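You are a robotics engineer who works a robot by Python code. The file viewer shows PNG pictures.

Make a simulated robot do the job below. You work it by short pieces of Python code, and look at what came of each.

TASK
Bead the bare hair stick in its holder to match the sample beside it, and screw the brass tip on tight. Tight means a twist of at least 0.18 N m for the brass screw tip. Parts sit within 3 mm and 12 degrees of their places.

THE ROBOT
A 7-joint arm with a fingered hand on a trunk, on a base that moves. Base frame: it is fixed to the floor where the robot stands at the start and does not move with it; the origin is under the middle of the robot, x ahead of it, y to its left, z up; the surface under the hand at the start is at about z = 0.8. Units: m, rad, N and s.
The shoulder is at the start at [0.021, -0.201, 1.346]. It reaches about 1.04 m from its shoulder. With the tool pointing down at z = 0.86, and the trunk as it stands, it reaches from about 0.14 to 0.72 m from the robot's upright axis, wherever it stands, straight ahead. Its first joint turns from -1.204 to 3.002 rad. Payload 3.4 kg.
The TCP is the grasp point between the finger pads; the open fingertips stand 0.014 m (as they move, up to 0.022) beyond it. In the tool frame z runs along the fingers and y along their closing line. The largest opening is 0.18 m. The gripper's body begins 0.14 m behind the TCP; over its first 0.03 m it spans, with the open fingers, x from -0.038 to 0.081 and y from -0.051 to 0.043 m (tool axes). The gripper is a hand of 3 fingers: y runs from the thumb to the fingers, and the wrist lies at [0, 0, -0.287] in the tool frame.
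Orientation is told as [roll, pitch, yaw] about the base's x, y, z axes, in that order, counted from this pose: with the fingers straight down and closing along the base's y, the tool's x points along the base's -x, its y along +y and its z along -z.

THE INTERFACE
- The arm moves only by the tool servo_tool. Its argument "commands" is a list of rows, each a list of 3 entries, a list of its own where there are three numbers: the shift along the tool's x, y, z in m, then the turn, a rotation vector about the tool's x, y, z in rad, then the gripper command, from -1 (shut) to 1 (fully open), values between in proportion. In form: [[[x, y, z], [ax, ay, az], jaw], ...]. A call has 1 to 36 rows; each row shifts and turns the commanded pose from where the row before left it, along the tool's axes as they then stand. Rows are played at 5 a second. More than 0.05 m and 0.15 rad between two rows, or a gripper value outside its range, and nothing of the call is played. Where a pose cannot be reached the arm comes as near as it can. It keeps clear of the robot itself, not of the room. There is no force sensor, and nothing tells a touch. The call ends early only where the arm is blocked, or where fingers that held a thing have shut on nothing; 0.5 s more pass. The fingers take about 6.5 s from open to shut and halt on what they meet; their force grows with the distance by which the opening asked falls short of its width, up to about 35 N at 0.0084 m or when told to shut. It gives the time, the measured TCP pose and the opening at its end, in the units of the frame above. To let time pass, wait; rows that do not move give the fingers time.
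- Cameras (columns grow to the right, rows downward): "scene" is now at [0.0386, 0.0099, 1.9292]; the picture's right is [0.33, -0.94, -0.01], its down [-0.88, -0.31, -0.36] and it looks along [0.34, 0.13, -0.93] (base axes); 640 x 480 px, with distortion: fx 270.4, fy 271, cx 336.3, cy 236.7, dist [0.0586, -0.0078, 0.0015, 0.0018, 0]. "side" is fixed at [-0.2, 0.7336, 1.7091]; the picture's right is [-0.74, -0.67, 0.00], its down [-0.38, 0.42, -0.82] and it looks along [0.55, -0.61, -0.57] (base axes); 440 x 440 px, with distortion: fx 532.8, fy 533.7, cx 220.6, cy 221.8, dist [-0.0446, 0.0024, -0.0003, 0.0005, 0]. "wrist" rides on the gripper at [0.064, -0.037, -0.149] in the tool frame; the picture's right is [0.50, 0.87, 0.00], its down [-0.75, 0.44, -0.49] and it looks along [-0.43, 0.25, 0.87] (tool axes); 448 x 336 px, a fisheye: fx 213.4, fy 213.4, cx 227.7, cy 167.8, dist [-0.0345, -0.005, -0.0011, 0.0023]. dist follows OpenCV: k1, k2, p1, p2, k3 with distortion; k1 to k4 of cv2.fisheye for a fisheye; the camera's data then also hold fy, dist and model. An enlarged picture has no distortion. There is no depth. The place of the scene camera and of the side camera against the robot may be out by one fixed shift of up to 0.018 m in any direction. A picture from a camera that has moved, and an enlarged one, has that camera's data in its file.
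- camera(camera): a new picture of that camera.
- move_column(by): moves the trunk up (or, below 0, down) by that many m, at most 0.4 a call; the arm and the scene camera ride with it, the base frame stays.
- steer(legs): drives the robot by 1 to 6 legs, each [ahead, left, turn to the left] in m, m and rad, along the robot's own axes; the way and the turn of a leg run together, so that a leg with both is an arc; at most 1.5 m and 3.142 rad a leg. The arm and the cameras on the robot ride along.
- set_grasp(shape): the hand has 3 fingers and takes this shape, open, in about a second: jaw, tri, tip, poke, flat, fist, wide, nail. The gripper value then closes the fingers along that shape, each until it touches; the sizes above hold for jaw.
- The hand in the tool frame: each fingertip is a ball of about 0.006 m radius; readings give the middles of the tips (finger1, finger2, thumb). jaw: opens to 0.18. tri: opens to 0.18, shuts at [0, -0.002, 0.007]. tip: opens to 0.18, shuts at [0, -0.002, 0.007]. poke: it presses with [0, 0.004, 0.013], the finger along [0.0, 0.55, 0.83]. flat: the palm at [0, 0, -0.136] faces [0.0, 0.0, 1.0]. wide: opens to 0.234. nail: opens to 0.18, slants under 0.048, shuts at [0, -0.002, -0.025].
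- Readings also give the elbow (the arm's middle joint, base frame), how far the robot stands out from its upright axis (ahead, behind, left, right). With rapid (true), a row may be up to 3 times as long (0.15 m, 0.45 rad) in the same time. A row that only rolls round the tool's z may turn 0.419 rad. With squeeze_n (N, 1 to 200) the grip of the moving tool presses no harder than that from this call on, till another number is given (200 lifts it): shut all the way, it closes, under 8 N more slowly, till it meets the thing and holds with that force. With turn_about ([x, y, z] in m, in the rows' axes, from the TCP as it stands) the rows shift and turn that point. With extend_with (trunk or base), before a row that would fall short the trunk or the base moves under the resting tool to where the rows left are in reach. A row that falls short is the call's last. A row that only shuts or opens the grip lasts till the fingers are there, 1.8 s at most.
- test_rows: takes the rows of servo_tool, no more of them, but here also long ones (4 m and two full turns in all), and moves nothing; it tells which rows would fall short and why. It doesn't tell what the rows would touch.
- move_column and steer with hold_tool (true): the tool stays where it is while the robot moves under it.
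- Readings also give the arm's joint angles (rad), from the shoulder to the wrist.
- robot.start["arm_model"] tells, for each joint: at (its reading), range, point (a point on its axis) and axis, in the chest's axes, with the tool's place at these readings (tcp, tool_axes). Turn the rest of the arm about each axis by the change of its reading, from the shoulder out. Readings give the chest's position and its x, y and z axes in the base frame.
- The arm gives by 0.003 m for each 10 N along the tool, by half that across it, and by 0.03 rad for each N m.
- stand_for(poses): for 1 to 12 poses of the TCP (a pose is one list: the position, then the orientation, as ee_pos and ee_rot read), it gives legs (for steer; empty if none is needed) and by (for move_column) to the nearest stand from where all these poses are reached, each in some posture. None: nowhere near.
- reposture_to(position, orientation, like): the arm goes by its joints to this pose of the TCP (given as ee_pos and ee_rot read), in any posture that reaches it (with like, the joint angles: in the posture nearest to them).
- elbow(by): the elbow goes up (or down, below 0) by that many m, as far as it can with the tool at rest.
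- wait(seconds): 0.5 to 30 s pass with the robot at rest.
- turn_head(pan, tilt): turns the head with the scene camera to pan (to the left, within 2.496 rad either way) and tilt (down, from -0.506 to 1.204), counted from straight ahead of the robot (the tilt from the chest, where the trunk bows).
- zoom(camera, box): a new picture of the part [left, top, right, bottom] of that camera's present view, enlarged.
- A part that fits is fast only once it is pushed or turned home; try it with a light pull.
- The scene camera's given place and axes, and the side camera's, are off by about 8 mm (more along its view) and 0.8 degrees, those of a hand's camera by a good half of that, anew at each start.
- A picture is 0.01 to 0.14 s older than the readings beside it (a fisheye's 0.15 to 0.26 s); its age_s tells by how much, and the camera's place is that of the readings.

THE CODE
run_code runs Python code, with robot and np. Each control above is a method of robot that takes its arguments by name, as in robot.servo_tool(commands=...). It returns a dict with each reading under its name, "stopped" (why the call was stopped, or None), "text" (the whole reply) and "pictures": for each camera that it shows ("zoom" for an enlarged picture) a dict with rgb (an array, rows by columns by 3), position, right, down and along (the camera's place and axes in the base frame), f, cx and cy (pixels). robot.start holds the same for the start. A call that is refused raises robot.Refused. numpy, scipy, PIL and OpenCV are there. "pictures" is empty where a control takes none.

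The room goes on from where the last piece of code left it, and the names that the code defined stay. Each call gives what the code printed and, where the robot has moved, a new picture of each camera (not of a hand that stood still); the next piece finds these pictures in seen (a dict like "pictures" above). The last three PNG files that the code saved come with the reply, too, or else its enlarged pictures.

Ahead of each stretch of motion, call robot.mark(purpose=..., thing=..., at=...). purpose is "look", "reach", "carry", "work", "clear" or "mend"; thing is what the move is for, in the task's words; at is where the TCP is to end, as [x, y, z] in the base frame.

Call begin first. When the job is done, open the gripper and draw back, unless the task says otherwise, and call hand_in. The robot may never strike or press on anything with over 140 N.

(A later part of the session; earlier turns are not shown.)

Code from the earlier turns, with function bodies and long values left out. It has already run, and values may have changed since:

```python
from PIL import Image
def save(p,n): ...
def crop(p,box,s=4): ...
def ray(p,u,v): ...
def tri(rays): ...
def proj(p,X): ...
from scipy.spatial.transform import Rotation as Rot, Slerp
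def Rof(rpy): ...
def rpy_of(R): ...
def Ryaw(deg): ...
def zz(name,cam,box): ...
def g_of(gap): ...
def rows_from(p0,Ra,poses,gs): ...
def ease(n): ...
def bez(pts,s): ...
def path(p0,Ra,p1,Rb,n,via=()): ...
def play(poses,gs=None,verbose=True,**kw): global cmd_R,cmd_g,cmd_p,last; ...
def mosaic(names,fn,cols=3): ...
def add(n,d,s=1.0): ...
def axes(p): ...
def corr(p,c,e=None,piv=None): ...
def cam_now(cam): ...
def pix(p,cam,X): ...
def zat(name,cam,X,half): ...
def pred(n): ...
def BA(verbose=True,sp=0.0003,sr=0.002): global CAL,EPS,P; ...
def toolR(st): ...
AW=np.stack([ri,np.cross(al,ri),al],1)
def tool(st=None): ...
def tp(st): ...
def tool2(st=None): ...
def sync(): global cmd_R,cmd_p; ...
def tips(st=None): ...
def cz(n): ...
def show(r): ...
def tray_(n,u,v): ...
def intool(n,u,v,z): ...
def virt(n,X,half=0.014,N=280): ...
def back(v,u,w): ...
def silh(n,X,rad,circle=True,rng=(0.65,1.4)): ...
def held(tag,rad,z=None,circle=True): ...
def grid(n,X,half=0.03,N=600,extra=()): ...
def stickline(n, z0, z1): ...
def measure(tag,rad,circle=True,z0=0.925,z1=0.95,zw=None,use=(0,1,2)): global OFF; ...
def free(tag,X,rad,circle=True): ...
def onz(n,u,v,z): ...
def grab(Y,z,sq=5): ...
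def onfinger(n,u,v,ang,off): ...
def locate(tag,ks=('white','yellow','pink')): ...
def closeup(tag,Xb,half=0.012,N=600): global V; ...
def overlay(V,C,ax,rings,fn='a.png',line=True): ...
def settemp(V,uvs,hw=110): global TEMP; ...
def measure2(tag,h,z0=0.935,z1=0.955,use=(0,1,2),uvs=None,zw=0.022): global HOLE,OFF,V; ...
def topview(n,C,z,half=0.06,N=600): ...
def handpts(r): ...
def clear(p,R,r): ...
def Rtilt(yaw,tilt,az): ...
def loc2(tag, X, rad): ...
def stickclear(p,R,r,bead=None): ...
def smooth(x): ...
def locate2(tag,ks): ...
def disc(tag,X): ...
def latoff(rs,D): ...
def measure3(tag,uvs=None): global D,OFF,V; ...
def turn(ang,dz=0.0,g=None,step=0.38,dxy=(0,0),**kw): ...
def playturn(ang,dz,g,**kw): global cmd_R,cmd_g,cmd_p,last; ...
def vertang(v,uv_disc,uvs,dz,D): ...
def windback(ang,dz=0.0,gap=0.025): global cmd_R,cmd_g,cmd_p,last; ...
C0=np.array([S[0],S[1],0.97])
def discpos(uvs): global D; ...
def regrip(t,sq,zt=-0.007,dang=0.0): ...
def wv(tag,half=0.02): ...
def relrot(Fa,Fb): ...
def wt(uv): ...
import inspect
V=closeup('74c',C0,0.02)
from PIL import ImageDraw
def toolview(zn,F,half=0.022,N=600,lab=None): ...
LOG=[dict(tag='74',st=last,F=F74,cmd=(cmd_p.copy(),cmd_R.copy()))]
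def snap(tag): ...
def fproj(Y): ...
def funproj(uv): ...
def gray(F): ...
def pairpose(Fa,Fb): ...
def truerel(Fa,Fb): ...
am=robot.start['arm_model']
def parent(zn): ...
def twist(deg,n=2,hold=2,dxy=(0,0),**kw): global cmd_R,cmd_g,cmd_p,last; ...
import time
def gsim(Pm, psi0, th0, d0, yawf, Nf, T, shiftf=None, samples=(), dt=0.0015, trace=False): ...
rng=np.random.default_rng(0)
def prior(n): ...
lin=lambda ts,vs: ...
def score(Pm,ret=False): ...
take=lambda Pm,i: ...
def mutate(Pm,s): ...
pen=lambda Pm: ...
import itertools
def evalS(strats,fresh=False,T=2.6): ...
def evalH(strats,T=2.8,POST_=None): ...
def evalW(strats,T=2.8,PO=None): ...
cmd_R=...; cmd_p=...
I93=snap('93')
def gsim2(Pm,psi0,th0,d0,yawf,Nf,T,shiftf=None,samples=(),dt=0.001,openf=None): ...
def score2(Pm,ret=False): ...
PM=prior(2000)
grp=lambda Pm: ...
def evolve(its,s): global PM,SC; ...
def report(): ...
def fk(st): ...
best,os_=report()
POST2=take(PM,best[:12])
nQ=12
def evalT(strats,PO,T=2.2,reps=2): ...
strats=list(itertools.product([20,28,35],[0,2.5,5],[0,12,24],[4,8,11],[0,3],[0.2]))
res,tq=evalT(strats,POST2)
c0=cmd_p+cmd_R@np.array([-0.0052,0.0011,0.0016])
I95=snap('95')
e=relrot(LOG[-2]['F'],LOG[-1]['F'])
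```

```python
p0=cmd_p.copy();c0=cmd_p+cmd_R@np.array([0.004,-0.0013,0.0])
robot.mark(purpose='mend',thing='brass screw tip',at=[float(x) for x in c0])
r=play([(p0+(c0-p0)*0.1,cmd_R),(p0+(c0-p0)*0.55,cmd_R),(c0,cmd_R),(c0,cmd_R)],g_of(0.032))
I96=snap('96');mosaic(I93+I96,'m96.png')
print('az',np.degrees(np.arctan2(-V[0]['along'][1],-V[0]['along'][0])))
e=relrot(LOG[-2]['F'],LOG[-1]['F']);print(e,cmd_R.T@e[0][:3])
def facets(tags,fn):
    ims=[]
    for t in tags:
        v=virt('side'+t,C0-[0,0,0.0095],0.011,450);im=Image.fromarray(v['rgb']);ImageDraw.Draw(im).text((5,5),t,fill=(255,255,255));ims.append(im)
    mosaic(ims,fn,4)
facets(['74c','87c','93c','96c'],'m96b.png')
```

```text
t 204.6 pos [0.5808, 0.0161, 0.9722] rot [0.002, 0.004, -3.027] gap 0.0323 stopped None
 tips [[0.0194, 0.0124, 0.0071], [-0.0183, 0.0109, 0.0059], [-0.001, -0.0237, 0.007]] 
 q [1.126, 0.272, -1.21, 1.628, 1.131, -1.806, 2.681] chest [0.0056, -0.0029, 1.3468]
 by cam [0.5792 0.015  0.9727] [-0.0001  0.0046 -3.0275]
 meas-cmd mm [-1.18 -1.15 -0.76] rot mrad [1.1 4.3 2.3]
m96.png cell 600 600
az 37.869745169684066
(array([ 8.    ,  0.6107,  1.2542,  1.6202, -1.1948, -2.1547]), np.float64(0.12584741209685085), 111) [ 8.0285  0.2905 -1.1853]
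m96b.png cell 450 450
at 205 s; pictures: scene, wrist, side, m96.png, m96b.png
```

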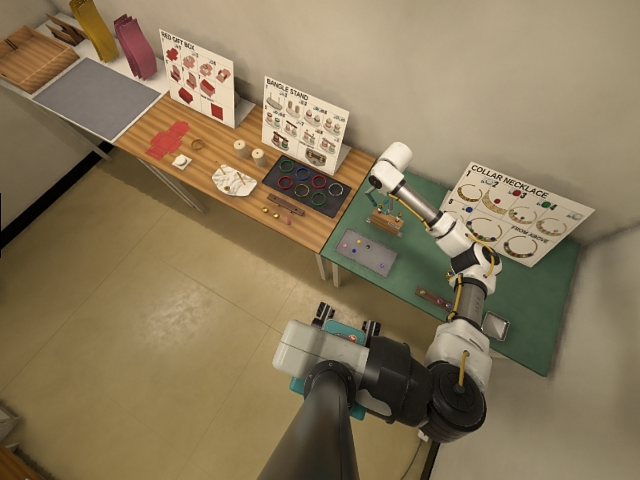

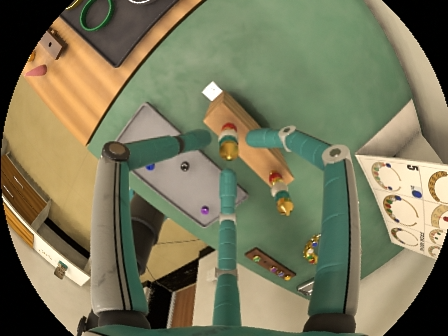

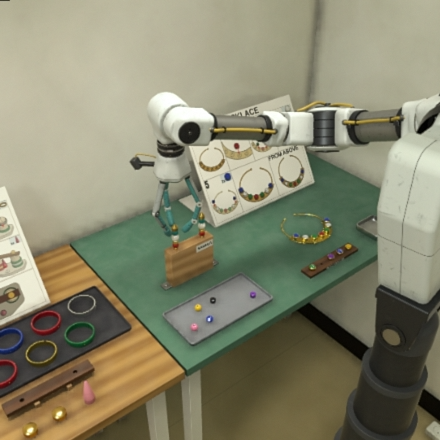

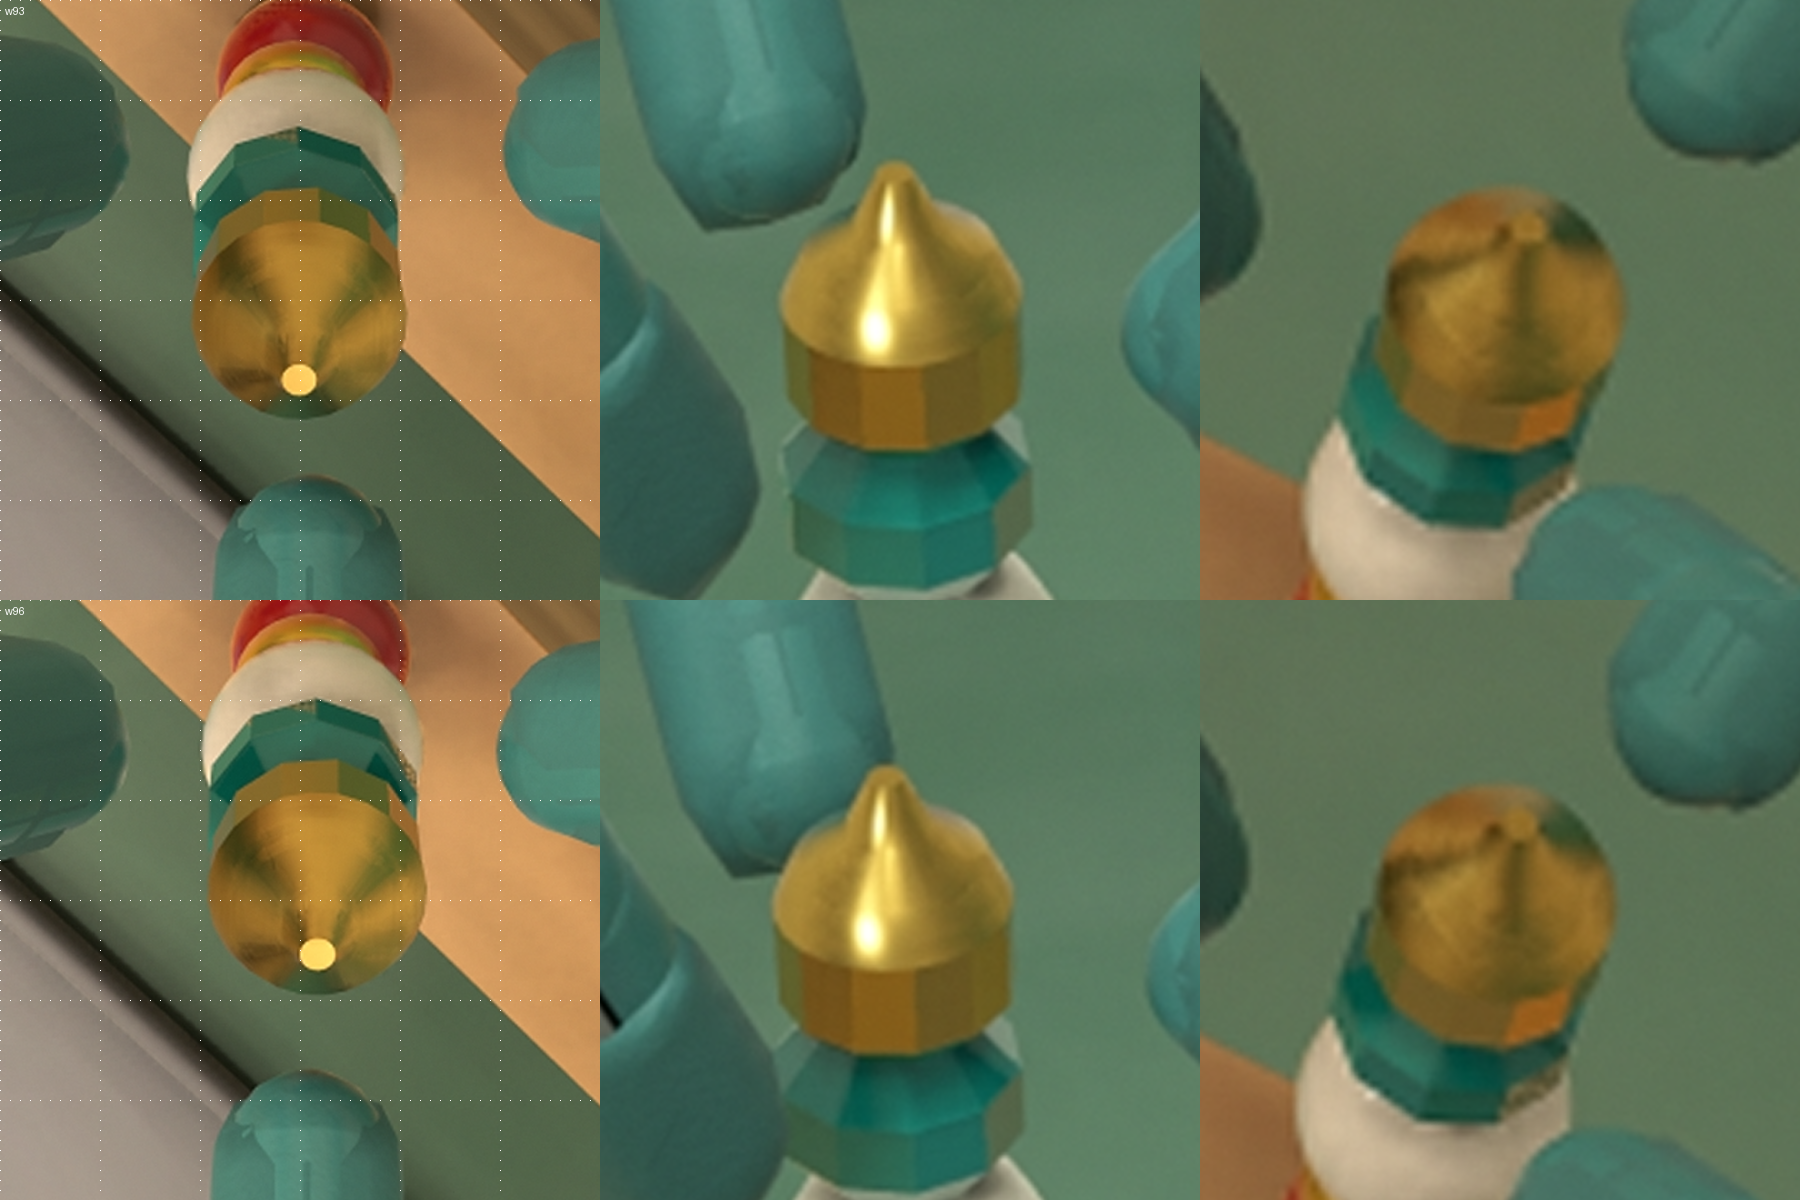

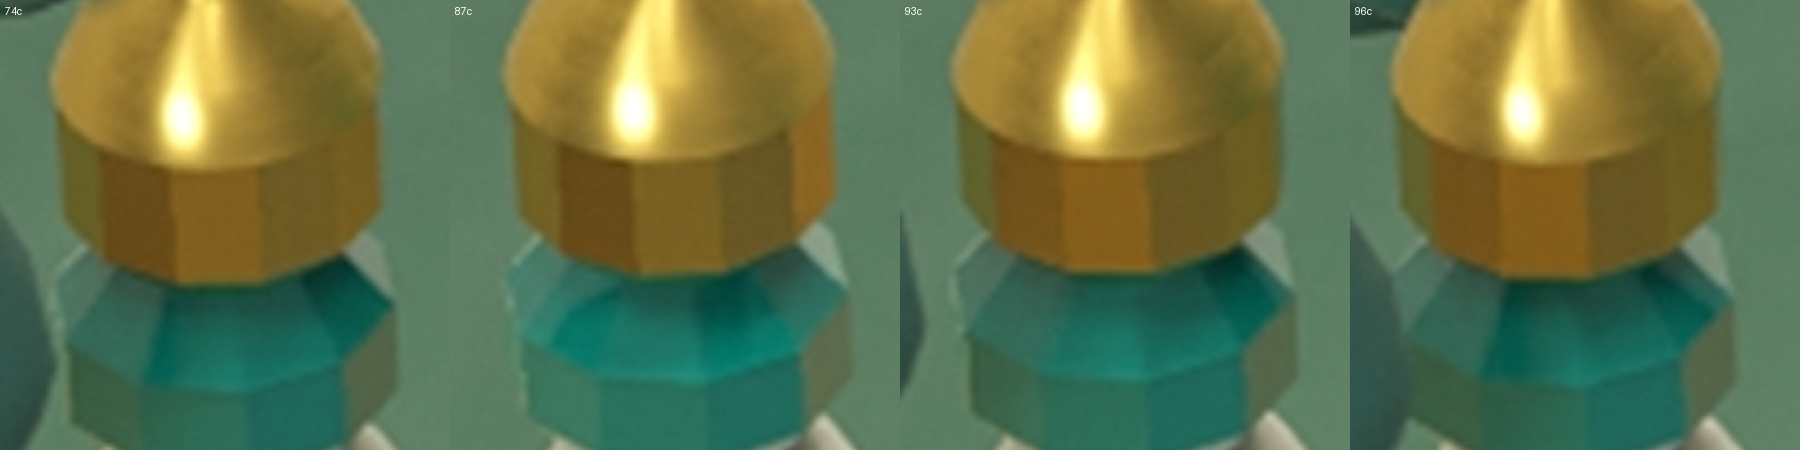

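```python
src=inspect.getsource(gsim2).replace('def gsim2','def gsim3').replace("Nc=np.zeros((n,1))","Nc=np.zeros((n,3));lost=np.zeros((n,3));cen=col('cen');ts=col('ts');ramp=col('ramp');W=np.concatenate([np.ones((n,2)),ts],1)")
src=src.replace("Nc=Nc+np.clip(N-Nc,-rel*dt,80*dt)","off=(lost>0.04);Nc=np.where(off|off[:,2:],0,Nc+np.clip(N*W-Nc,-500*dt,ramp*dt));rt=np.where(off,np.maximum(rt-14*dt,6.5),rt)")
src=src.replace("rt=q.real+np.sqrt((ap+rb+0.1)**2-q.imag**2)","rt=q.real+np.sqrt((ap+rb-0.1)**2-q.imag**2)")
src=src.replace("fm=mix*fn.mean(1,keepdims=True)+(1-mix)*fn;I=np.clip(I+np.clip(gI*(Nc-fm),-60,60)*dt,-30,60)","lost=np.where(fn>0.01,0,lost+dt);I=np.where(Nc>0,np.clip(I+np.clip(gI*(Nc-fn),-60,60)*dt,-30,30),0)")
src=src.replace("+tilt*sym*push","+tilt*sym*push-cen*push*lat/12")
exec(src);GS3=src
BND=dict(kl=(0.6,3),kr=(0.4,5),mu=(0.5,1.4),cf=(0.15,8),cj=(0.03,0.15),ns=(0.45,1.3),ts=(1,2),l0=(0.3,1.1),t0=(3,8),gI=(0.03,8),amin=(0.3,15),rb=(4.2,6),ks=(8,50),tilt=(0.005,0.2),cen=(0.005,0.6),ramp=(30,200),mix=(0.5,0.51),rel=(10,10.1))
def score2(Pm,ret=False):
    rs=[];os_=[];tqs=[]
    def add(o,ob,sg):
        m=np.stack([o[k] for k in sorted(o)],1);os_.append(m);rs.append(((m-np.array(ob))/np.array(sg)).reshape(len(m),-1));return m
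    o,tq=gsim3(Pm,-2.5,-2,-0.3+0.5j+Pm['e1'],lin([0.7,1.1,3.2,4.0],np.radians([0,22,22,117])),lambda t:12 if t<3.2 else 17,5.0,samples=(0.6,1.85,2.85,4.95),shiftf=lambda t:(-4.2-0.5j)*np.exp(0.384j)*np.clip((t-3.2)/0.6,0,1));tqs.append(tq)
    s=[0.5,0.4,0.8,2.5,1.5,1.5];m=add(o,[[0.6,0,-0.4,-2,12.3,13.2],[2.1,2.0,0.3,2.2,11.8,11],[1.5,1.45,0.2,2.2,11.5,11],[9.5,-8.8,1.3,0,0.7,2.5]],[s,s,s,[1.5,2,2,9,2,2]])
    rs.append(((m[:,2]-m[:,1])[:,:2]+0.57)/0.15)
    o,tq=gsim3(Pm,-14.5,2.5,-1.0-0.3j+Pm['e2'],lin([0.9,2.3],[0,np.radians(35)]),lambda t:28,2.65,samples=(0.7,2.6));tqs.append(tq)
    add(o,[[0.7,1.9,-1.2,-4,11,11],[3.4,4.3,-2.2,7,9,11]],[0.8,0.8,1.5,5,3,3])
    o,tq=gsim3(Pm,-7.5,1.5,-0.5+1.5j+Pm['e3'],lin([0.9,1.1,1.3,1.5,3.6,3.8,4.0],np.radians([0,5,15,20,20,25.7,49.5])),lambda t:35 if t<2.3 else 0 if t<2.6 else 30,5.1,samples=(0.7,1.85,3.05,4.45,5.05));tqs.append(tq)
    add(o,[[0.3,0.2,-0.9,-6,11.8,13.1],[4.3,5.3,-0.4,-5,10,11.2],[0.2,-0.3,-1.9,7,10.4,14.1],[8.7,12.8,4,-6,0.3,7],[10.4,12.3,5.5,-6,-0.5,6]],[[0.6,0.6,1,5,1.5,1.5],[0.6,0.6,1.2,5,1.5,1.5],[1,1,1.5,5,1.5,1.5],[1.2,1.2,2,5,2,2],[1.2,1.2,1.5,5,2,2]])
    o,tq=gsim3(Pm,-10,2,4.5-1.5j+Pm['e1'],lambda t:0,lambda t:35,1.15,samples=(1.1,));tqs.append(tq)
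    add(o,[[-7,-3,12,5,3.5,3.9]],[1.5,2,2,6,2.5,2.5])
    R_=np.nan_to_num(np.concatenate(rs,1),nan=50);sc=(4*np.log1p(R_**2/4)).sum(1)
    return (sc,os_,tqs) if ret else sc
t_=time.time();PM=prior(2400);SC=score2(PM)+pen(PM);evolve(6,0.18);best,os_=report();print(time.time()-t_)
```

```text
100.3 shape=0.00 kl=0.76 kr=3.92 mu=0.50 cf=2.23 cj=0.13 ns=0.74 ts=1.00 l0=0.77 t0=5.76 gI=8.00 amin=0.30 rb=4.47 ks=16.84 tilt=0.04 cen=0.01 ramp=30.00 mix=0.50 rel=10.10 | peaks [147, 28, 21, 88] end92 [12.5 10. ]
101.1 shape=4.00 kl=0.84 kr=5.00 mu=0.50 cf=8.00 cj=0.09 ns=0.85 ts=1.00 l0=1.10 t0=6.01 gI=8.00 amin=1.60 rb=5.00 ks=28.90 tilt=0.01 cen=0.01 ramp=39.74 mix=0.51 rel=10.09 | peaks [131, 9, 58, 45] end92 [12.  10.2]
104.7 shape=1.00 kl=1.23 kr=0.45 mu=0.56 cf=4.92 cj=0.05 ns=0.85 ts=1.28 l0=0.42 t0=3.00 gI=0.03 amin=0.68 rb=4.52 ks=25.34 tilt=0.01 cen=0.09 ramp=48.76 mix=0.51 rel=10.08 | peaks [177, 53, 59, 58] end92 [12.2  9.1]
113.3 shape=0.00 kl=0.62 kr=1.55 mu=0.50 cf=2.77 cj=0.11 ns=0.69 ts=1.02 l0=1.00 t0=4.66 gI=0.24 amin=1.19 rb=4.37 ks=24.69 tilt=0.07 cen=0.01 ramp=52.35 mix=0.50 rel=10.10 | peaks [135, 16, 6, 113] end92 [13.4  9.1]
114.7 shape=1.00 kl=0.83 kr=0.59 mu=0.76 cf=2.03 cj=0.11 ns=1.03 ts=1.06 l0=0.96 t0=3.47 gI=0.31 amin=0.82 rb=4.35 ks=14.68 tilt=0.02 cen=0.60 ramp=80.51 mix=0.51 rel=10.07 | peaks [181, 54, 75, 111] end92 [12.1  9.3]
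114.9 shape=0.00 kl=0.66 kr=1.30 mu=0.64 cf=0.61 cj=0.06 ns=0.55 ts=1.00 l0=0.42 t0=4.34 gI=1.19 amin=0.53 rb=4.80 ks=20.09 tilt=0.03 cen=0.01 ramp=43.10 mix=0.50 rel=10.10 | peaks [119, 43, 13, 123] end92 [13.   8.5]
115.4 shape=2.00 kl=0.60 kr=2.10 mu=0.87 cf=2.04 cj=0.11 ns=0.95 ts=1.13 l0=0.66 t0=6.27 gI=6.34 amin=0.38 rb=4.31 ks=50.00 tilt=0.01 cen=0.34 ramp=30.00 mix=0.50 rel=10.08 | peaks [182, 340, 424, 185] end92 [13.  11.1]
116.7 shape=3.00 kl=0.92 kr=0.82 mu=0.54 cf=6.22 cj=0.04 ns=0.70 ts=1.00 l0=0.40 t0=3.65 gI=0.52 amin=0.94 rb=4.55 ks=50.00 tilt=0.02 cen=0.04 ramp=32.56 mix=0.51 rel=10.02 | peaks [201, 244, 260, 163] end92 [13.6  9.4]
117.5 shape=2.00 kl=0.60 kr=0.72 mu=1.35 cf=2.51 cj=0.14 ns=0.55 ts=1.00 l0=0.89 t0=6.34 gI=1.85 amin=4.20 rb=4.39 ks=23.99 tilt=0.01 cen=0.11 ramp=51.37 mix=0.50 rel=10.06 | peaks [220, 145, 171, 75] end92 [14.7  9.7]
122.8 shape=3.00 kl=0.80 kr=0.58 mu=0.56 cf=2.22 cj=0.09 ns=0.58 ts=1.00 l0=0.58 t0=3.96 gI=1.90 amin=15.00 rb=4.69 ks=18.47 tilt=0.02 cen=0.11 ramp=30.00 mix=0.50 rel=10.01 | peaks [148, 142, 148, 143] end92 [12.5  8.9]
125.4 shape=4.00 kl=1.17 kr=2.70 mu=0.50 cf=1.65 cj=0.14 ns=0.90 ts=1.06 l0=1.10 t0=5.80 gI=0.46 amin=2.78 rb=4.91 ks=21.83 tilt=0.01 cen=0.03 ramp=30.00 mix=0.51 rel=10.06 | peaks [154, 17, 68, 37] end92 [9.2 8.3]
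125.9 shape=2.00 kl=0.60 kr=2.03 mu=0.94 cf=0.59 cj=0.10 ns=0.54 ts=1.23 l0=1.01 t0=8.00 gI=8.00 amin=1.63 rb=5.00 ks=29.73 tilt=0.01 cen=0.14 ramp=31.06 mix=0.50 rel=10.06 | peaks [157, 121, 185, 211] end92 [11.1  9.7]
142.1 shape=1.00 kl=1.25 kr=1.02 mu=1.06 cf=0.62 cj=0.03 ns=0.45 ts=1.75 l0=0.73 t0=3.97 gI=0.08 amin=1.22 rb=4.36 ks=50.00 tilt=0.01 cen=0.07 ramp=30.00 mix=0.51 rel=10.00 | peaks [185, 52, 51, 97] end92 [6.6 3.7]
143.2 shape=3.00 kl=0.92 kr=0.61 mu=1.16 cf=0.57 cj=0.07 ns=0.45 ts=1.05 l0=0.35 t0=3.00 gI=0.06 amin=1.48 rb=4.42 ks=28.05 tilt=0.01 cen=0.12 ramp=200.00 mix=0.50 rel=10.10 | peaks [154, 121, 144, 116] end92 [11.8  4.8]
165.3 shape=4.00 kl=1.29 kr=4.76 mu=0.93 cf=0.61 cj=0.05 ns=0.46 ts=1.01 l0=0.39 t0=3.16 gI=0.03 amin=3.85 rb=4.20 ks=14.67 tilt=0.01 cen=0.01 ramp=30.00 mix=0.50 rel=10.04 | peaks [137, 29, 51, 44] end92 [5.  0.2]
91.55203652381897
at 205 s; pictures: none, as the robot has not moved
```

```python
evolve(5,0.14);evolve(4,0.08);best,os_=report()
for j in range(3): print(j,np.round(np.concatenate([o[j] for o in os_]),1).tolist())
```

```text
85.2 shape=0.00 kl=1.28 kr=1.15 mu=0.64 cf=1.13 cj=0.06 ns=0.84 ts=1.26 l0=0.57 t0=4.19 gI=0.45 amin=0.41 rb=4.51 ks=19.34 tilt=0.03 cen=0.02 ramp=30.00 mix=0.51 rel=10.07 | peaks [161, 52, 42, 144] end92 [11.5  8.2]
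85.9 shape=0.00 kl=0.90 kr=5.00 mu=0.50 cf=3.30 cj=0.15 ns=0.94 ts=1.00 l0=0.80 t0=5.81 gI=8.00 amin=0.81 rb=4.43 ks=43.38 tilt=0.03 cen=0.05 ramp=30.00 mix=0.51 rel=10.10 | peaks [154, 16, 22, 56] end92 [11.5 10.1]
89.4 shape=0.00 kl=1.56 kr=1.62 mu=0.64 cf=0.61 cj=0.05 ns=0.87 ts=1.25 l0=0.58 t0=3.37 gI=0.24 amin=0.65 rb=4.21 ks=15.39 tilt=0.02 cen=0.02 ramp=30.00 mix=0.50 rel=10.09 | peaks [126, 50, 54, 107] end92 [10.5  1.7]
93.3 shape=1.00 kl=0.70 kr=0.92 mu=0.54 cf=2.57 cj=0.14 ns=0.77 ts=1.14 l0=0.83 t0=3.00 gI=0.14 amin=0.79 rb=4.30 ks=11.04 tilt=0.02 cen=0.26 ramp=92.52 mix=0.51 rel=10.10 | peaks [167, 35, 51, 72] end92 [11.8  9.9]
95.5 shape=4.00 kl=1.18 kr=4.29 mu=0.56 cf=8.00 cj=0.07 ns=0.96 ts=1.00 l0=1.09 t0=5.11 gI=5.52 amin=0.38 rb=4.82 ks=44.73 tilt=0.01 cen=0.04 ramp=43.93 mix=0.50 rel=10.09 | peaks [160, 0, 52, 71] end92 [11.   9.8]
97.1 shape=3.00 kl=1.08 kr=0.72 mu=0.52 cf=7.91 cj=0.03 ns=0.81 ts=1.17 l0=0.41 t0=5.02 gI=0.51 amin=0.30 rb=4.49 ks=33.36 tilt=0.01 cen=0.01 ramp=30.00 mix=0.51 rel=10.03 | peaks [248, 342, 319, 380] end92 [13.1 10.9]
97.6 shape=1.00 kl=0.84 kr=0.49 mu=0.73 cf=2.34 cj=0.15 ns=0.98 ts=1.04 l0=0.56 t0=3.36 gI=0.30 amin=0.45 rb=4.72 ks=23.97 tilt=0.01 cen=0.52 ramp=92.52 mix=0.51 rel=10.03 | peaks [188, 79, 82, 118] end92 [12.4  8.9]
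97.7 shape=2.00 kl=0.69 kr=2.15 mu=0.56 cf=2.12 cj=0.10 ns=0.95 ts=1.14 l0=0.94 t0=6.27 gI=8.00 amin=0.43 rb=4.81 ks=47.91 tilt=0.01 cen=0.27 ramp=30.00 mix=0.50 rel=10.09 | peaks [145, 297, 364, 119] end92 [11.8 10.7]
101.0 shape=3.00 kl=1.02 kr=0.94 mu=0.50 cf=1.49 cj=0.05 ns=0.84 ts=1.06 l0=0.71 t0=3.25 gI=4.98 amin=0.52 rb=4.35 ks=49.25 tilt=0.02 cen=0.12 ramp=33.04 mix=0.51 rel=10.05 | peaks [153, 220, 290, 299] end92 [12.  10.8]
102.0 shape=2.00 kl=0.71 kr=4.11 mu=0.58 cf=4.29 cj=0.12 ns=0.96 ts=1.11 l0=0.66 t0=6.52 gI=5.97 amin=0.41 rb=4.31 ks=35.35 tilt=0.01 cen=0.37 ramp=34.88 mix=0.50 rel=10.08 | peaks [194, 373, 449, 209] end92 [12.9  9.9]
102.1 shape=4.00 kl=0.70 kr=3.10 mu=0.56 cf=1.72 cj=0.09 ns=0.57 ts=1.22 l0=0.85 t0=3.56 gI=8.00 amin=0.50 rb=4.94 ks=15.57 tilt=0.01 cen=0.04 ramp=53.28 mix=0.50 rel=10.05 | peaks [123, 1, 17, 52] end92 [11.5  8.9]
103.8 shape=1.00 kl=0.71 kr=1.97 mu=0.93 cf=0.69 cj=0.13 ns=0.45 ts=1.14 l0=0.44 t0=6.14 gI=4.84 amin=2.17 rb=4.77 ks=34.13 tilt=0.01 cen=0.10 ramp=82.66 mix=0.50 rel=10.07 | peaks [138, 30, 42, 73] end92 [8.5 6.6]
106.2 shape=2.00 kl=0.66 kr=2.24 mu=1.12 cf=0.66 cj=0.08 ns=0.93 ts=1.10 l0=0.44 t0=4.01 gI=8.00 amin=0.63 rb=4.87 ks=41.00 tilt=0.01 cen=0.60 ramp=30.00 mix=0.50 rel=10.10 | peaks [193, 304, 411, 344] end92 [13.   9.8]
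109.6 shape=4.00 kl=0.60 kr=3.30 mu=0.50 cf=0.70 cj=0.13 ns=0.45 ts=1.00 l0=0.67 t0=5.10 gI=3.75 amin=5.71 rb=4.96 ks=27.14 tilt=0.02 cen=0.07 ramp=30.00 mix=0.51 rel=10.05 | peaks [84, 11, 19, 48] end92 [6.9 4.9]
118.0 shape=3.00 kl=0.98 kr=2.35 mu=0.50 cf=0.52 cj=0.09 ns=1.30 ts=1.08 l0=0.57 t0=4.34 gI=0.07 amin=1.06 rb=4.96 ks=29.38 tilt=0.02 cen=0.53 ramp=33.90 mix=0.51 rel=10.00 | peaks [222, 507, 484, 308] end92 [11.7 -0.6]
0 [[-0.3, 0.1, 0.0, -2.5, 12.1, 12.0], [1.8, 1.5, 0.5, 6.0, 12.2, 11.8], [1.8, 1.4, 0.4, 5.8, 12.1, 11.9], [11.5, 8.2, -0.4, 0.2, 1.7, 6.7], [0.5, 0.3, -0.2, -5.8, 10.7, 11.1], [4.2, 4.3, 0.1, -1.4, 10.1, 10.9], [0.6, 0.1, -0.8, -4.4, 10.5, 11.9], [3.1, 3.0, 0.3, 1.0, 10.7, 11.1], [0.8, 0.5, -1.2, 0.3, 10.6, 13.1], [8.4, 11.0, 1.3, -0.6, 0.3, 8.8], [8.4, 12.3, 2.2, -0.7, -0.6, 7.3], [-5.2, 1.0, 8.9, -0.3, 0.5, 3.2]]
1 [[0.4, 0.0, -0.1, -3.5, 11.2, 11.4], [2.2, 1.8, 0.3, 6.0, 11.5, 10.9], [2.2, 1.8, -0.1, 5.9, 11.1, 11.2], [11.5, 10.1, -0.9, 0.4, 1.8, 2.8], [1.0, 0.7, -0.0, -4.9, 10.7, 10.8], [5.7, 5.0, 0.9, -3.4, 10.0, 8.4], [1.0, 0.4, -0.9, -4.0, 10.3, 11.8], [4.4, 4.0, -0.2, -7.3, 9.1, 10.0], [3.0, 2.1, -1.5, 1.2, 9.8, 13.2], [8.5, 11.1, 2.8, -0.5, -1.2, 8.2], [8.6, 12.2, 3.4, -1.1, -1.3, 6.4], [-5.6, 2.0, 9.0, -0.3, 2.6, 2.5]]
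2 [[-0.3, -0.0, -0.0, -2.3, 11.7, 11.7], [1.7, 1.4, 0.4, 5.0, 11.8, 11.6], [1.7, 0.8, 0.4, 3.6, 11.8, 11.7], [10.5, 1.7, 3.3, 0.2, -0.5, 8.9], [-0.3, -0.4, -0.4, -4.7, 10.2, 10.9], [4.4, 4.3, -0.9, -1.8, 8.7, 11.0], [0.1, -0.3, -1.2, -3.6, 9.8, 11.8], [3.9, 3.0, -1.3, -3.3, 8.4, 11.6], [0.9, 0.9, -1.7, 0.1, 9.8, 12.9], [7.8, 11.1, 1.5, -0.3, -0.6, 8.3], [7.3, 11.7, 2.3, -0.1, -1.8, 7.6], [-1.2, 0.6, 10.6, -0.1, -1.0, 1.6]]
at 205 s; pictures: none, as the robot has not moved
```

```python
G=grp(PM);ii=np.concatenate([np.where(G==g)[0][np.argsort(SC[G==g])[[0,6]]] for g in (0,1,2,3,4,5,13,14)]+[np.where(G==g)[0][np.argsort(SC[G==g])[[2,9]]] for g in (0,1)])
POST3=take(PM,ii);nQ=len(ii);r2=np.random.default_rng(3)
POST3['ramp']=np.exp(r2.uniform(np.log(30),np.log(120),nQ));POST3['mu']=np.where(r2.random(nQ)<0.35,1.0,POST3['mu'])
NR=8
def evalR(X,PO,seed,N1=35,N0=12,tail=0.35,wn=5,full=False):
    m=len(PO['kl']);K=len(X);Xr=np.repeat(X,m,0);Pm=take(PO,np.tile(np.arange(m),K));r2=np.random.default_rng(seed)
    e=np.tile(r2.normal(0,0.55,m)+1j*r2.normal(0,0.55,m),K);ps=np.tile(r2.uniform(-15,15,m),K);nr=(X.shape[1]-2)//3
    z=np.zeros((len(Xr),1));A=np.c_[z,np.cumsum(np.radians(Xr[:,:nr]),1)];Sx=np.c_[z,Xr[:,nr:2*nr]+1j*Xr[:,2*nr:3*nr]];t0_=0.45
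    def it(M):
        def f(t):
            u=np.clip((t-t0_)/0.2,0,nr-1e-9);i=int(u);return M[:,i]+(M[:,i+1]-M[:,i])*(u-i)
        return f
    o,tq=gsim3(Pm,ps,0,Xr[:,-2]+1j*Xr[:,-1]+e,it(A),lambda t:N0 if t<t0_+0.1 else N1,t0_+0.2*nr+tail,shiftf=it(Sx))
    tau=tq[:,0];sus=np.min([tau[i:len(tau)-wn+i] for i in range(wn)],0);ip=sus.argmax(0);pk=sus.max(0)
    neg=np.where(np.arange(len(tau))[:,None]>ip,tau,0).min(0);Fl=tq[:,1].max(0)
    out=[x.reshape(K,m) for x in (pk,neg,Fl)]
    return out+[tq] if full else out
def obj(X,pk,neg,Fl):
    v=np.minimum(pk,330)+np.minimum(neg+90,0)*0.7-3*np.maximum(Fl-38,0);v=np.sort(v,1);nr=(X.shape[1]-2)//3
    return 0.5*v.mean(1)+0.5*v[:,:v.shape[1]//3].mean(1)-0.15*(np.diff(X[:,nr:2*nr],axis=1)**2+np.diff(X[:,2*nr:3*nr],axis=1)**2).sum(1)
def cem(x0,sd,its,K=90,**kw):
    nr=(len(x0)-2)//3
    for i in range(its):
        X=x0+sd*rng.normal(size=(K,len(x0)));X[0]=x0;X[:,:nr]=np.clip(X[:,:nr],-23.8,23.8)
        pk,neg,Fl=evalR(X,POST3,i,**kw);J=obj(X,pk,neg,Fl);el=X[np.argsort(-J)[:14]];x0=el.mean(0);sd=0.5*sd+0.5*el.std(0)
    pk,neg,Fl=evalR(x0[None],take(POST3,np.tile(np.arange(nQ),5)),99,**kw)
    print('rot',np.round(x0[:nr]),'\nsx',np.round(x0[nr:2*nr],1),'\nsy',np.round(x0[2*nr:3*nr],1),'d0',np.round(x0[-2:],1),'\npk pct',np.percentile(pk,[10,25,50,75]).round(),'P>180',(pk>180).mean(),'neg',np.percentile(neg,[10,50]).round(),'F',np.percentile(Fl,[50,90]).round())
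    return x0
t_=time.time()
xA=cem(np.r_[[-22,-22,-10,5,20,22,22,22],[0,0,1,2,4,5,5,5],np.zeros(8),0,0],np.r_[np.full(8,8),np.full(16,1.5),1,1],14);print(time.time()-t_)
```

```text
rot [-22. -15. -19.  -4.  19.  22.  21.  17.] 
sx [-1.5 -0.2  0.3  2.1  4.1  6.3  7.   5.8] 
sy [-0.1 -1.3 -0.  -0.4 -0.5 -2.5 -2.6 -1.6] d0 [ 0.7 -0.2] 
pk pct [164. 179. 221. 281.] P>180 0.74 neg [-2.  0.] F [33. 48.]
39.74664902687073
at 205 s; pictures: none, as the robot has not moved
```

```python
t_=time.time()
print('long spin 35');xB=cem(np.r_[np.full(8,22),[1,2,2,2,3,3,2,0],[0,0,0,0,1,2,3,3],0,0],np.r_[np.full(8,3),np.full(16,2.5),1,1],14)
print('long spin 20');xC=cem(np.r_[np.full(8,22),np.zeros(16),0,0],np.r_[np.full(8,3),np.full(16,2.5),1,1],14,N1=20)
print('offset+push');xD=cem(np.r_[[-8,-8,0,15,20,20],[0,1,3,6,9,10],np.zeros(6),3,0],np.r_[np.full(6,10),np.full(12,2),1,1],14)
print(time.time()-t_)
```

```text
long spin 35
rot [23. 22. 22. 22. 22. 23. 22. 23.] 
sx [-0.1  0.1  1.   3.5  3.8  1.1  0.2  0.8] 
sy [-0.8 -2.1 -2.2 -0.9  0.6  2.3  1.9  1. ] d0 [-0.4 -0.4] 
pk pct [103. 128. 173. 205.] P>180 0.43 neg [0. 0.] F [28. 37.]
long spin 20
rot [22. 21. 23. 23. 23. 23. 23. 23.] 
sx [ 1.3  0.3  1.4  1.6  1.2 -0.2 -3.1 -5. ] 
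sy [ 2.3  2.2  1.3  0.5 -0.5 -1.7 -4.1 -5.3] d0 [-1. -0.] 
pk pct [139. 163. 190. 254.] P>180 0.61 neg [0. 0.] F [35. 42.]
offset+push
rot [-19. -22.  -3.  21.  23.  19.] 
sx [ 1.8  3.2  5.9  7.3  9.6 11.2] 
sy [ 0.2  0.6  0.7 -0.4 -0.6 -0.9] d0 [ 2.6 -0. ] 
pk pct [168. 190. 246. 298.] P>180 0.83 neg [-13.   0.] F [35. 47.]
108.0757246017456
at 205 s; pictures: none, as the robot has not moved
```

```python
xA2=cem(xA,np.r_[np.full(8,6),np.full(16,1.5),0.7,0.7],22,K=110)
pk,neg,Fl,tq=evalR(xA2[None],POST3,5,full=True)
for j in range(nQ): print('shape %d mu %.2f cf %.1f ns %.2f kl %.2f cen %.2f ramp %3.0f'%tuple(POST3[k][j] for k in ('shape','mu','cf','ns','kl','cen','ramp')),int(pk[0,j]),int(Fl[0,j]),tq[40::10,0,j].round().astype(int).tolist(),tq[:,2,j].min().round(1),tq[:,3,j].min().round(1))
```

```text
rot [-22. -19. -19.  -3.  22.  23.  23.  22.] 
sx [-1.4  0.   2.2  3.3  4.5  6.6  8.5  8.6] 
sy [ 0.  -0.5 -1.  -1.3 -1.4 -2.6 -3.2 -3.7] d0 [ 0.7 -0.5] 
pk pct [167. 182. 235. 293.] P>180 0.76 neg [-28.   0.] F [33. 49.]
shape 0 mu 1.00 cf 0.6 ns 0.87 kl 1.56 cen 0.02 ramp  34 252 43 [-3, -43, -33, -12, 117, 96, 63, 103, 218, 195, 204, 265, 124] -15.1 -8.8
shape 0 mu 0.50 cf 0.6 ns 0.68 kl 1.02 cen 0.01 ramp  42 167 26 [12, -6, -51, 16, 41, 179, 127, 138, 203, 182, 130, 100, 31] -17.2 -11.8
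shape 0 mu 1.00 cf 1.1 ns 0.84 kl 1.28 cen 0.02 ramp  91 305 33 [-17, -68, -21, 0, 104, 111, 126, 170, 271, 278, 263, 285, 205] -16.6 -10.1
shape 0 mu 1.00 cf 1.1 ns 0.81 kl 1.28 cen 0.01 ramp  67 317 37 [-14, -61, -25, -12, 99, 120, 141, 178, 291, 282, 297, 316, 200] -17.1 -9.8
shape 0 mu 0.50 cf 3.3 ns 0.94 kl 0.90 cen 0.05 ramp  34 251 23 [7, -7, -86, -4, 18, 127, 176, 241, 294, 212, 73, 40, 35] -15.1 -11.4
shape 0 mu 0.54 cf 2.7 ns 0.86 kl 0.80 cen 0.05 ramp  55 247 25 [0, -31, -59, -33, -19, 95, 156, 172, 272, 197, 54, 52, 20] -14.3 -11.9
shape 1 mu 0.93 cf 0.7 ns 0.45 kl 0.71 cen 0.10 ramp  58 212 28 [6, -4, -38, -62, -49, -43, 40, 110, 166, 207, 213, 196, 168] -16.4 -9.0
shape 1 mu 0.92 cf 0.6 ns 0.45 kl 0.60 cen 0.19 ramp  37 175 19 [4, -4, -48, -55, -55, -54, -33, 53, 105, 159, 172, 136, 108] -8.5 -9.6
shape 1 mu 1.00 cf 2.3 ns 0.98 kl 0.84 cen 0.52 ramp  83 331 44 [0, -49, -60, -97, -22, 5, 90, 214, 242, 314, 324, 315, 232] -9.4 -8.4
shape 1 mu 0.54 cf 2.3 ns 0.79 kl 0.60 cen 0.46 ramp  35 276 24 [-1, -52, -57, -91, -4, 65, 157, 248, 214, 128, 125, 42, 34] -13.5 -10.6
shape 1 mu 0.54 cf 2.6 ns 0.77 kl 0.70 cen 0.26 ramp  52 273 20 [1, -36, -19, -57, -57, 80, 171, 267, 258, 207, 107, -1, 9] -14.3 -11.4
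shape 1 mu 1.00 cf 3.7 ns 0.85 kl 1.12 cen 0.10 ramp  61 322 34 [-9, -72, -51, -48, -25, 18, 54, 139, 267, 254, 326, 166, 169] -11.1 -10.3
shape 4 mu 0.56 cf 1.7 ns 0.57 kl 0.70 cen 0.04 ramp  54 238 15 [0, -34, -66, -48, -23, 24, 88, 178, 240, 212, 175, 140, 94] -10.0 -10.3
shape 4 mu 0.59 cf 1.0 ns 0.47 kl 0.60 cen 0.02 ramp  68 198 19 [0, -11, -48, -32, -33, -10, 76, 160, 198, 131, 60, 29, 23] -11.2 -13.3
shape 4 mu 1.00 cf 8.0 ns 0.96 kl 1.18 cen 0.04 ramp  83 284 30 [0, -13, -61, -52, -27, 6, 36, 88, 202, 285, 240, 166, 133] -9.3 -9.2
shape 4 mu 0.52 cf 8.0 ns 0.89 kl 0.93 cen 0.01 ramp 113 159 45 [0, -12, -59, -39, -8, 38, 79, 112, 146, 130, 163, 147, 115] -12.7 -11.1
shape 0 mu 1.00 cf 0.6 ns 1.08 kl 1.67 cen 0.04 ramp  44 234 55 [3, -33, -3, 33, 121, 71, 117, 95, 142, 167, 230, 242, 167] -13.4 -7.8
shape 0 mu 0.56 cf 0.5 ns 0.67 kl 0.91 cen 0.01 ramp  74 177 31 [-11, -69, -7, 51, 142, 9, 11, 94, 118, 216, 153, 115, 94] -19.8 -10.9
shape 0 mu 0.64 cf 1.1 ns 0.84 kl 1.28 cen 0.01 ramp  79 269 27 [14, -4, -62, 22, 44, 147, 144, 250, 231, 197, 164, 51, -19] -14.3 -10.9
shape 0 mu 1.00 cf 1.0 ns 0.88 kl 1.22 cen 0.02 ramp  45 305 37 [8, -12, -81, 8, 63, 144, 169, 214, 238, 309, 292, 248, 184] -16.8 -10.2
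at 205 s; pictures: none, as the robot has not moved
```

```python
TOPEN=[None]
exec(GS3.replace("*(rad+amin))","*(rad+amin-(0 if TOPEN[0] is None else np.clip((t-TOPEN[0])*28,0,22))))"))
def runD(x0,sd,its,nopen,K=110):
    nr=(len(x0)-2)//3;TOPEN[0]=0.45+0.2*(nr-nopen)+0.15
    return cem(x0,sd,its,K=K,tail=0.6)
t_=time.time()
xE=runD(np.r_[[-20,-22,-5,21,23,22,22,15],[1.8,3.2,5.9,7.3,9.6,11,10,6],[0,0.5,0.5,-0.4,-0.6,-1,-1,0],2.6,0],np.r_[np.full(8,5),np.full(16,1.3),0.7,0.7],22,2)
pk,neg,Fl,tq=evalR(xE[None],POST3,5,full=True,tail=0.6)
for j in range(nQ): print('shape %d mu %.2f cf %.1f ns %.2f kl %.2f cen %.2f ramp %3.0f'%tuple(POST3[k][j] for k in ('shape','mu','cf','ns','kl','cen','ramp')),int(pk[0,j]),int(neg[0,j]),int(Fl[0,j]),tq[40::10,0,j].round().astype(int).tolist(),tq[:,2,j].min().round(1),tq[:,3,j].min().round(1))
print(time.time()-t_)
```

```text
rot [-18. -22.  -2.  23.  24.  23.  23.  22.] 
sx [3.6 5.9 6.8 8.6 9.8 9.5 8.7 7.9] 
sy [ 1.4  0.8  0.6 -0.1 -1.9 -1.5 -0.9 -0.6] d0 [ 2.7 -0.1] 
pk pct [173. 191. 248. 303.] P>180 0.84 neg [-122.  -63.] F [34. 44.]
shape 0 mu 1.00 cf 0.6 ns 0.87 kl 1.56 cen 0.02 ramp  34 263 -125 39 [43, 35, 19, 23, 186, 209, 208, 263, 280, 70, -55, -16, 0, 0] -13.8 -8.5
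shape 0 mu 0.50 cf 0.6 ns 0.68 kl 1.02 cen 0.01 ramp  42 165 -120 26 [4, -5, 25, 126, 136, 141, 185, 39, -11, -10, -69, -23, 0, 0] -8.7 -13.0
shape 0 mu 1.00 cf 1.1 ns 0.84 kl 1.28 cen 0.02 ramp  91 326 -79 33 [22, 29, 43, 145, 182, 241, 241, 339, 288, 117, -56, -37, 0, 0] -13.9 -10.9
shape 0 mu 1.00 cf 1.1 ns 0.81 kl 1.28 cen 0.01 ramp  67 349 -65 35 [28, 27, 38, 143, 182, 249, 253, 370, 331, 158, 7, -27, 0, 0] -13.4 -10.2
shape 0 mu 0.50 cf 3.3 ns 0.94 kl 0.90 cen 0.05 ramp  34 273 -99 24 [-11, -47, -10, 34, 140, 245, 197, 24, 0, -65, -24, 0, 0, 0] -9.8 -11.9
shape 0 mu 0.54 cf 2.7 ns 0.86 kl 0.80 cen 0.05 ramp  55 253 -113 24 [17, 14, 32, 36, 89, 225, 197, 108, 25, -76, -43, 2, 0, 0] -9.1 -13.4
shape 1 mu 0.93 cf 0.7 ns 0.45 kl 0.71 cen 0.10 ramp  58 218 -3 22 [1, -18, -40, -34, 21, 85, 158, 212, 174, 197, 153, 29, -3, 0] -11.8 -11.6
shape 1 mu 0.92 cf 0.6 ns 0.45 kl 0.60 cen 0.19 ramp  37 141 0 21 [0, -3, -18, -25, -4, 69, 119, 145, 122, 124, 74, 58, 20, 0] -6.1 -8.4
shape 1 mu 1.00 cf 2.3 ns 0.98 kl 0.84 cen 0.52 ramp  83 293 0 40 [41, 28, 6, -32, 122, 174, 230, 192, 287, 211, 100, 31, 0, 0] -6.0 -7.5
shape 1 mu 0.54 cf 2.3 ns 0.79 kl 0.60 cen 0.46 ramp  35 272 0 38 [23, -6, -34, 10, 91, 206, 210, 264, 213, 203, 60, 32, 0, 0] -6.5 -6.7
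shape 1 mu 0.54 cf 2.6 ns 0.77 kl 0.70 cen 0.26 ramp  52 272 0 31 [3, 8, 1, -8, 43, 151, 204, 175, 244, 162, 52, 27, 0, 0] -6.7 -7.3
shape 1 mu 1.00 cf 3.7 ns 0.85 kl 1.12 cen 0.10 ramp  61 285 0 35 [11, 4, 12, 21, 63, 153, 277, 251, 290, 133, 56, 47, 13, 0] -7.4 -8.3
shape 4 mu 0.56 cf 1.7 ns 0.57 kl 0.70 cen 0.04 ramp  54 209 0 18 [2, -14, -7, 12, 65, 153, 210, 178, 144, 98, 41, 29, 0, 0] -7.2 -9.0
shape 4 mu 0.59 cf 1.0 ns 0.47 kl 0.60 cen 0.02 ramp  68 192 -89 21 [5, -1, -13, -11, 44, 137, 192, 168, 79, 41, 23, -25, -71, -4] -8.6 -12.7
shape 4 mu 1.00 cf 8.0 ns 0.96 kl 1.18 cen 0.04 ramp  83 313 0 34 [1, -6, -5, 19, 71, 165, 264, 321, 244, 169, 61, 39, 0, 0] -6.6 -8.1
shape 4 mu 0.52 cf 8.0 ns 0.89 kl 0.93 cen 0.01 ramp 113 249 -15 18 [0, -3, -1, 32, 79, 171, 250, 182, 97, 33, -12, 23, 14, 0] -6.5 -9.8
shape 0 mu 1.00 cf 0.6 ns 1.08 kl 1.67 cen 0.04 ramp  44 216 -133 50 [68, 63, 54, 70, 196, 152, 150, 255, 217, 77, -25, -44, 0, 0] -13.1 -7.8
shape 0 mu 0.56 cf 0.5 ns 0.67 kl 0.91 cen 0.01 ramp  74 194 -64 33 [27, 41, 57, 163, 109, 127, 146, 112, 103, 43, -57, -21, 0, 0] -17.8 -11.2
shape 0 mu 0.64 cf 1.1 ns 0.84 kl 1.28 cen 0.01 ramp  79 239 -89 24 [2, -18, 85, 111, 147, 209, 230, 133, -12, -30, -85, -31, 0, 0] -10.0 -12.3
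shape 0 mu 1.00 cf 1.0 ns 0.88 kl 1.22 cen 0.02 ramp  45 323 -77 47 [-5, -26, 16, 62, 98, 248, 231, 268, 331, 183, 28, -25, 0, 0] -12.9 -7.9
71.73166346549988
at 205 s; pictures: none, as the robot has not moved
```

```python
sync()
c0=cmd_p+np.array([0.0015,-0.0025,0.0004]);A_=np.radians(70)
robot.mark(purpose='reach',thing='brass screw tip',at=[float(x) for x in c0])
w=np.array([0.6,1,1,0.6]);R1=cmd_R@Rot.from_rotvec([0,0,-A_]).as_matrix()
rows=[[[float(x) for x in cmd_R.T@(c0-cmd_p)],[0,0,-0.12],g_of(0.030)]]+[[[0,0,0],[0,0,float(-(A_-0.12)*k)],g_of(0.029)] for k in (0.36,0.37,0.22,0.05)]
last=robot.servo_tool(commands=rows);cmd_p,cmd_R,cmd_g=c0.copy(),R1,g_of(0.029);show(last)
I97=snap('97');mosaic(I97,'m97.png')
print('az',np.degrees(np.arctan2(-V[0]['along'][1],-V[0]['along'][0])))
```

```text
t 206.2 pos [0.5835, 0.014, 0.9737] rot [0.002, 0.005, -1.81] gap 0.0283 stopped None
 tips [[0.018, 0.0101, 0.008], [-0.0177, 0.011, 0.0081], [-0.0002, -0.0209, 0.0066]] 
 q [1.222, 0.312, -1.33, 1.632, 1.234, -1.709, 1.491] chest [0.0056, -0.0029, 1.3463]
 by cam [0.584  0.0132 0.9724] [ 0.0026  0.0038 -1.809 ]
 meas-cmd mm [2.25 0.54 0.18] rot mrad [ 4.2  1.1 -4. ]
m97.png cell 600 600
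az 105.77260102167202
at 206 s; pictures: scene, wrist, side, m97.png
```

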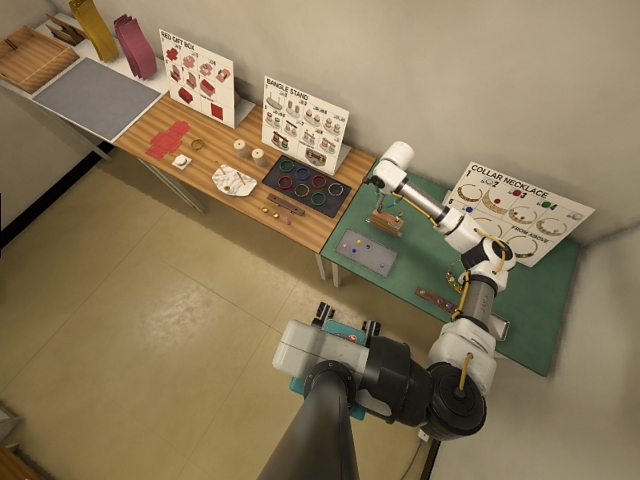

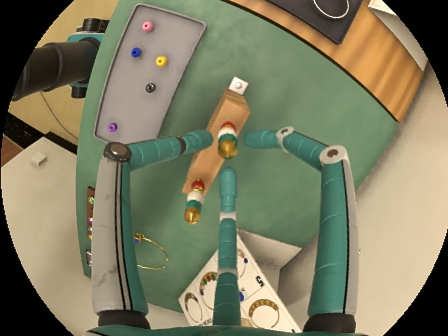

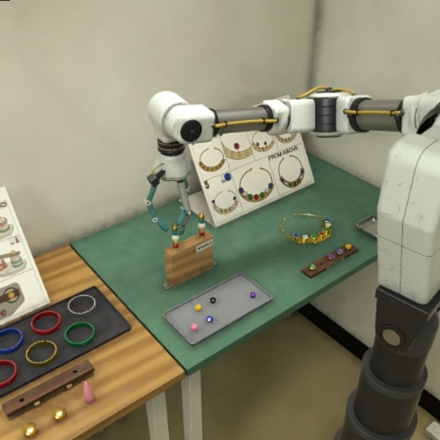

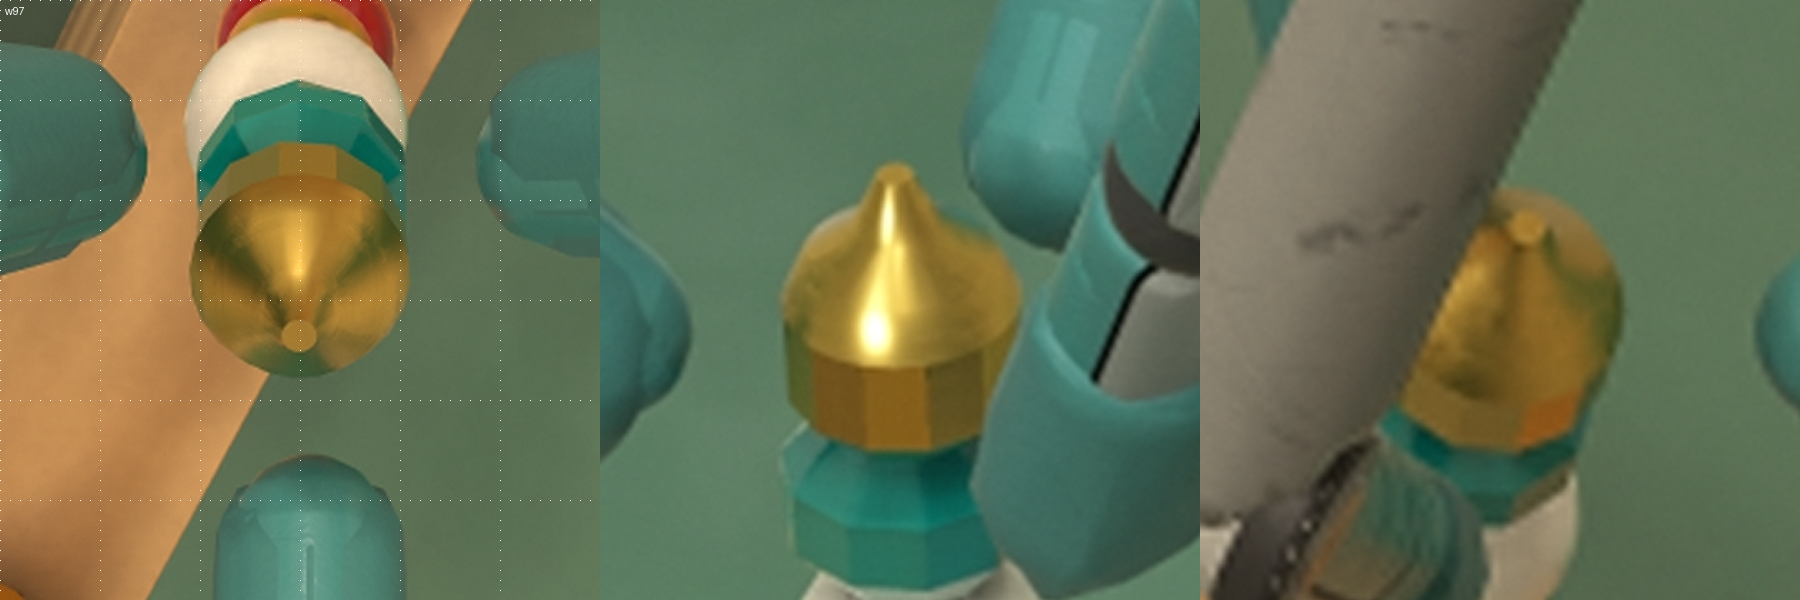

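```python
sync()
c0=cmd_p+cmd_R@np.array([0.0003,-0.0025,0.0002])
robot.mark(purpose='reach',thing='brass screw tip',at=[float(x) for x in c0])
r=play([(c0,cmd_R)]*3,[g_of(0.026),-1,-1],squeeze_n=12)
I98=snap('98');mosaic(I97+I98,'m98.png')
print('az',np.degrees(np.arctan2(-V[0]['along'][1],-V[0]['along'][0])))
e=relrot(LOG[-2]['F'],LOG[-1]['F']);print(e,cmd_R.T@e[0][:3])
```

```text
t 207.8 pos [0.5804, 0.015, 0.9718] rot [0.001, 0.004, -1.81] gap 0.0121 stopped None
 tips [[0.0114, 0.0067, 0.0075], [-0.0104, 0.0052, 0.0064], [0.0003, -0.0099, 0.006]] 
 q [1.218, 0.312, -1.33, 1.639, 1.232, -1.709, 1.499] chest [0.0059, -0.0025, 1.3458]
 by cam [0.5807 0.0134 0.9703] [ 0.0025  0.0044 -1.81  ]
 meas-cmd mm [-0.87 -0.29 -1.77] rot mrad [-0.   0.6 -0.5]
m98.png cell 600 600
az 107.99041735986128
(array([-2.0871,  1.351 , -0.7902,  0.8762,  0.4982, -0.5017]), np.float64(0.1603966401416816), 88) [ 0.8157 -2.3492  0.7883]
at 208 s; pictures: scene, wrist, side, m98.png
```

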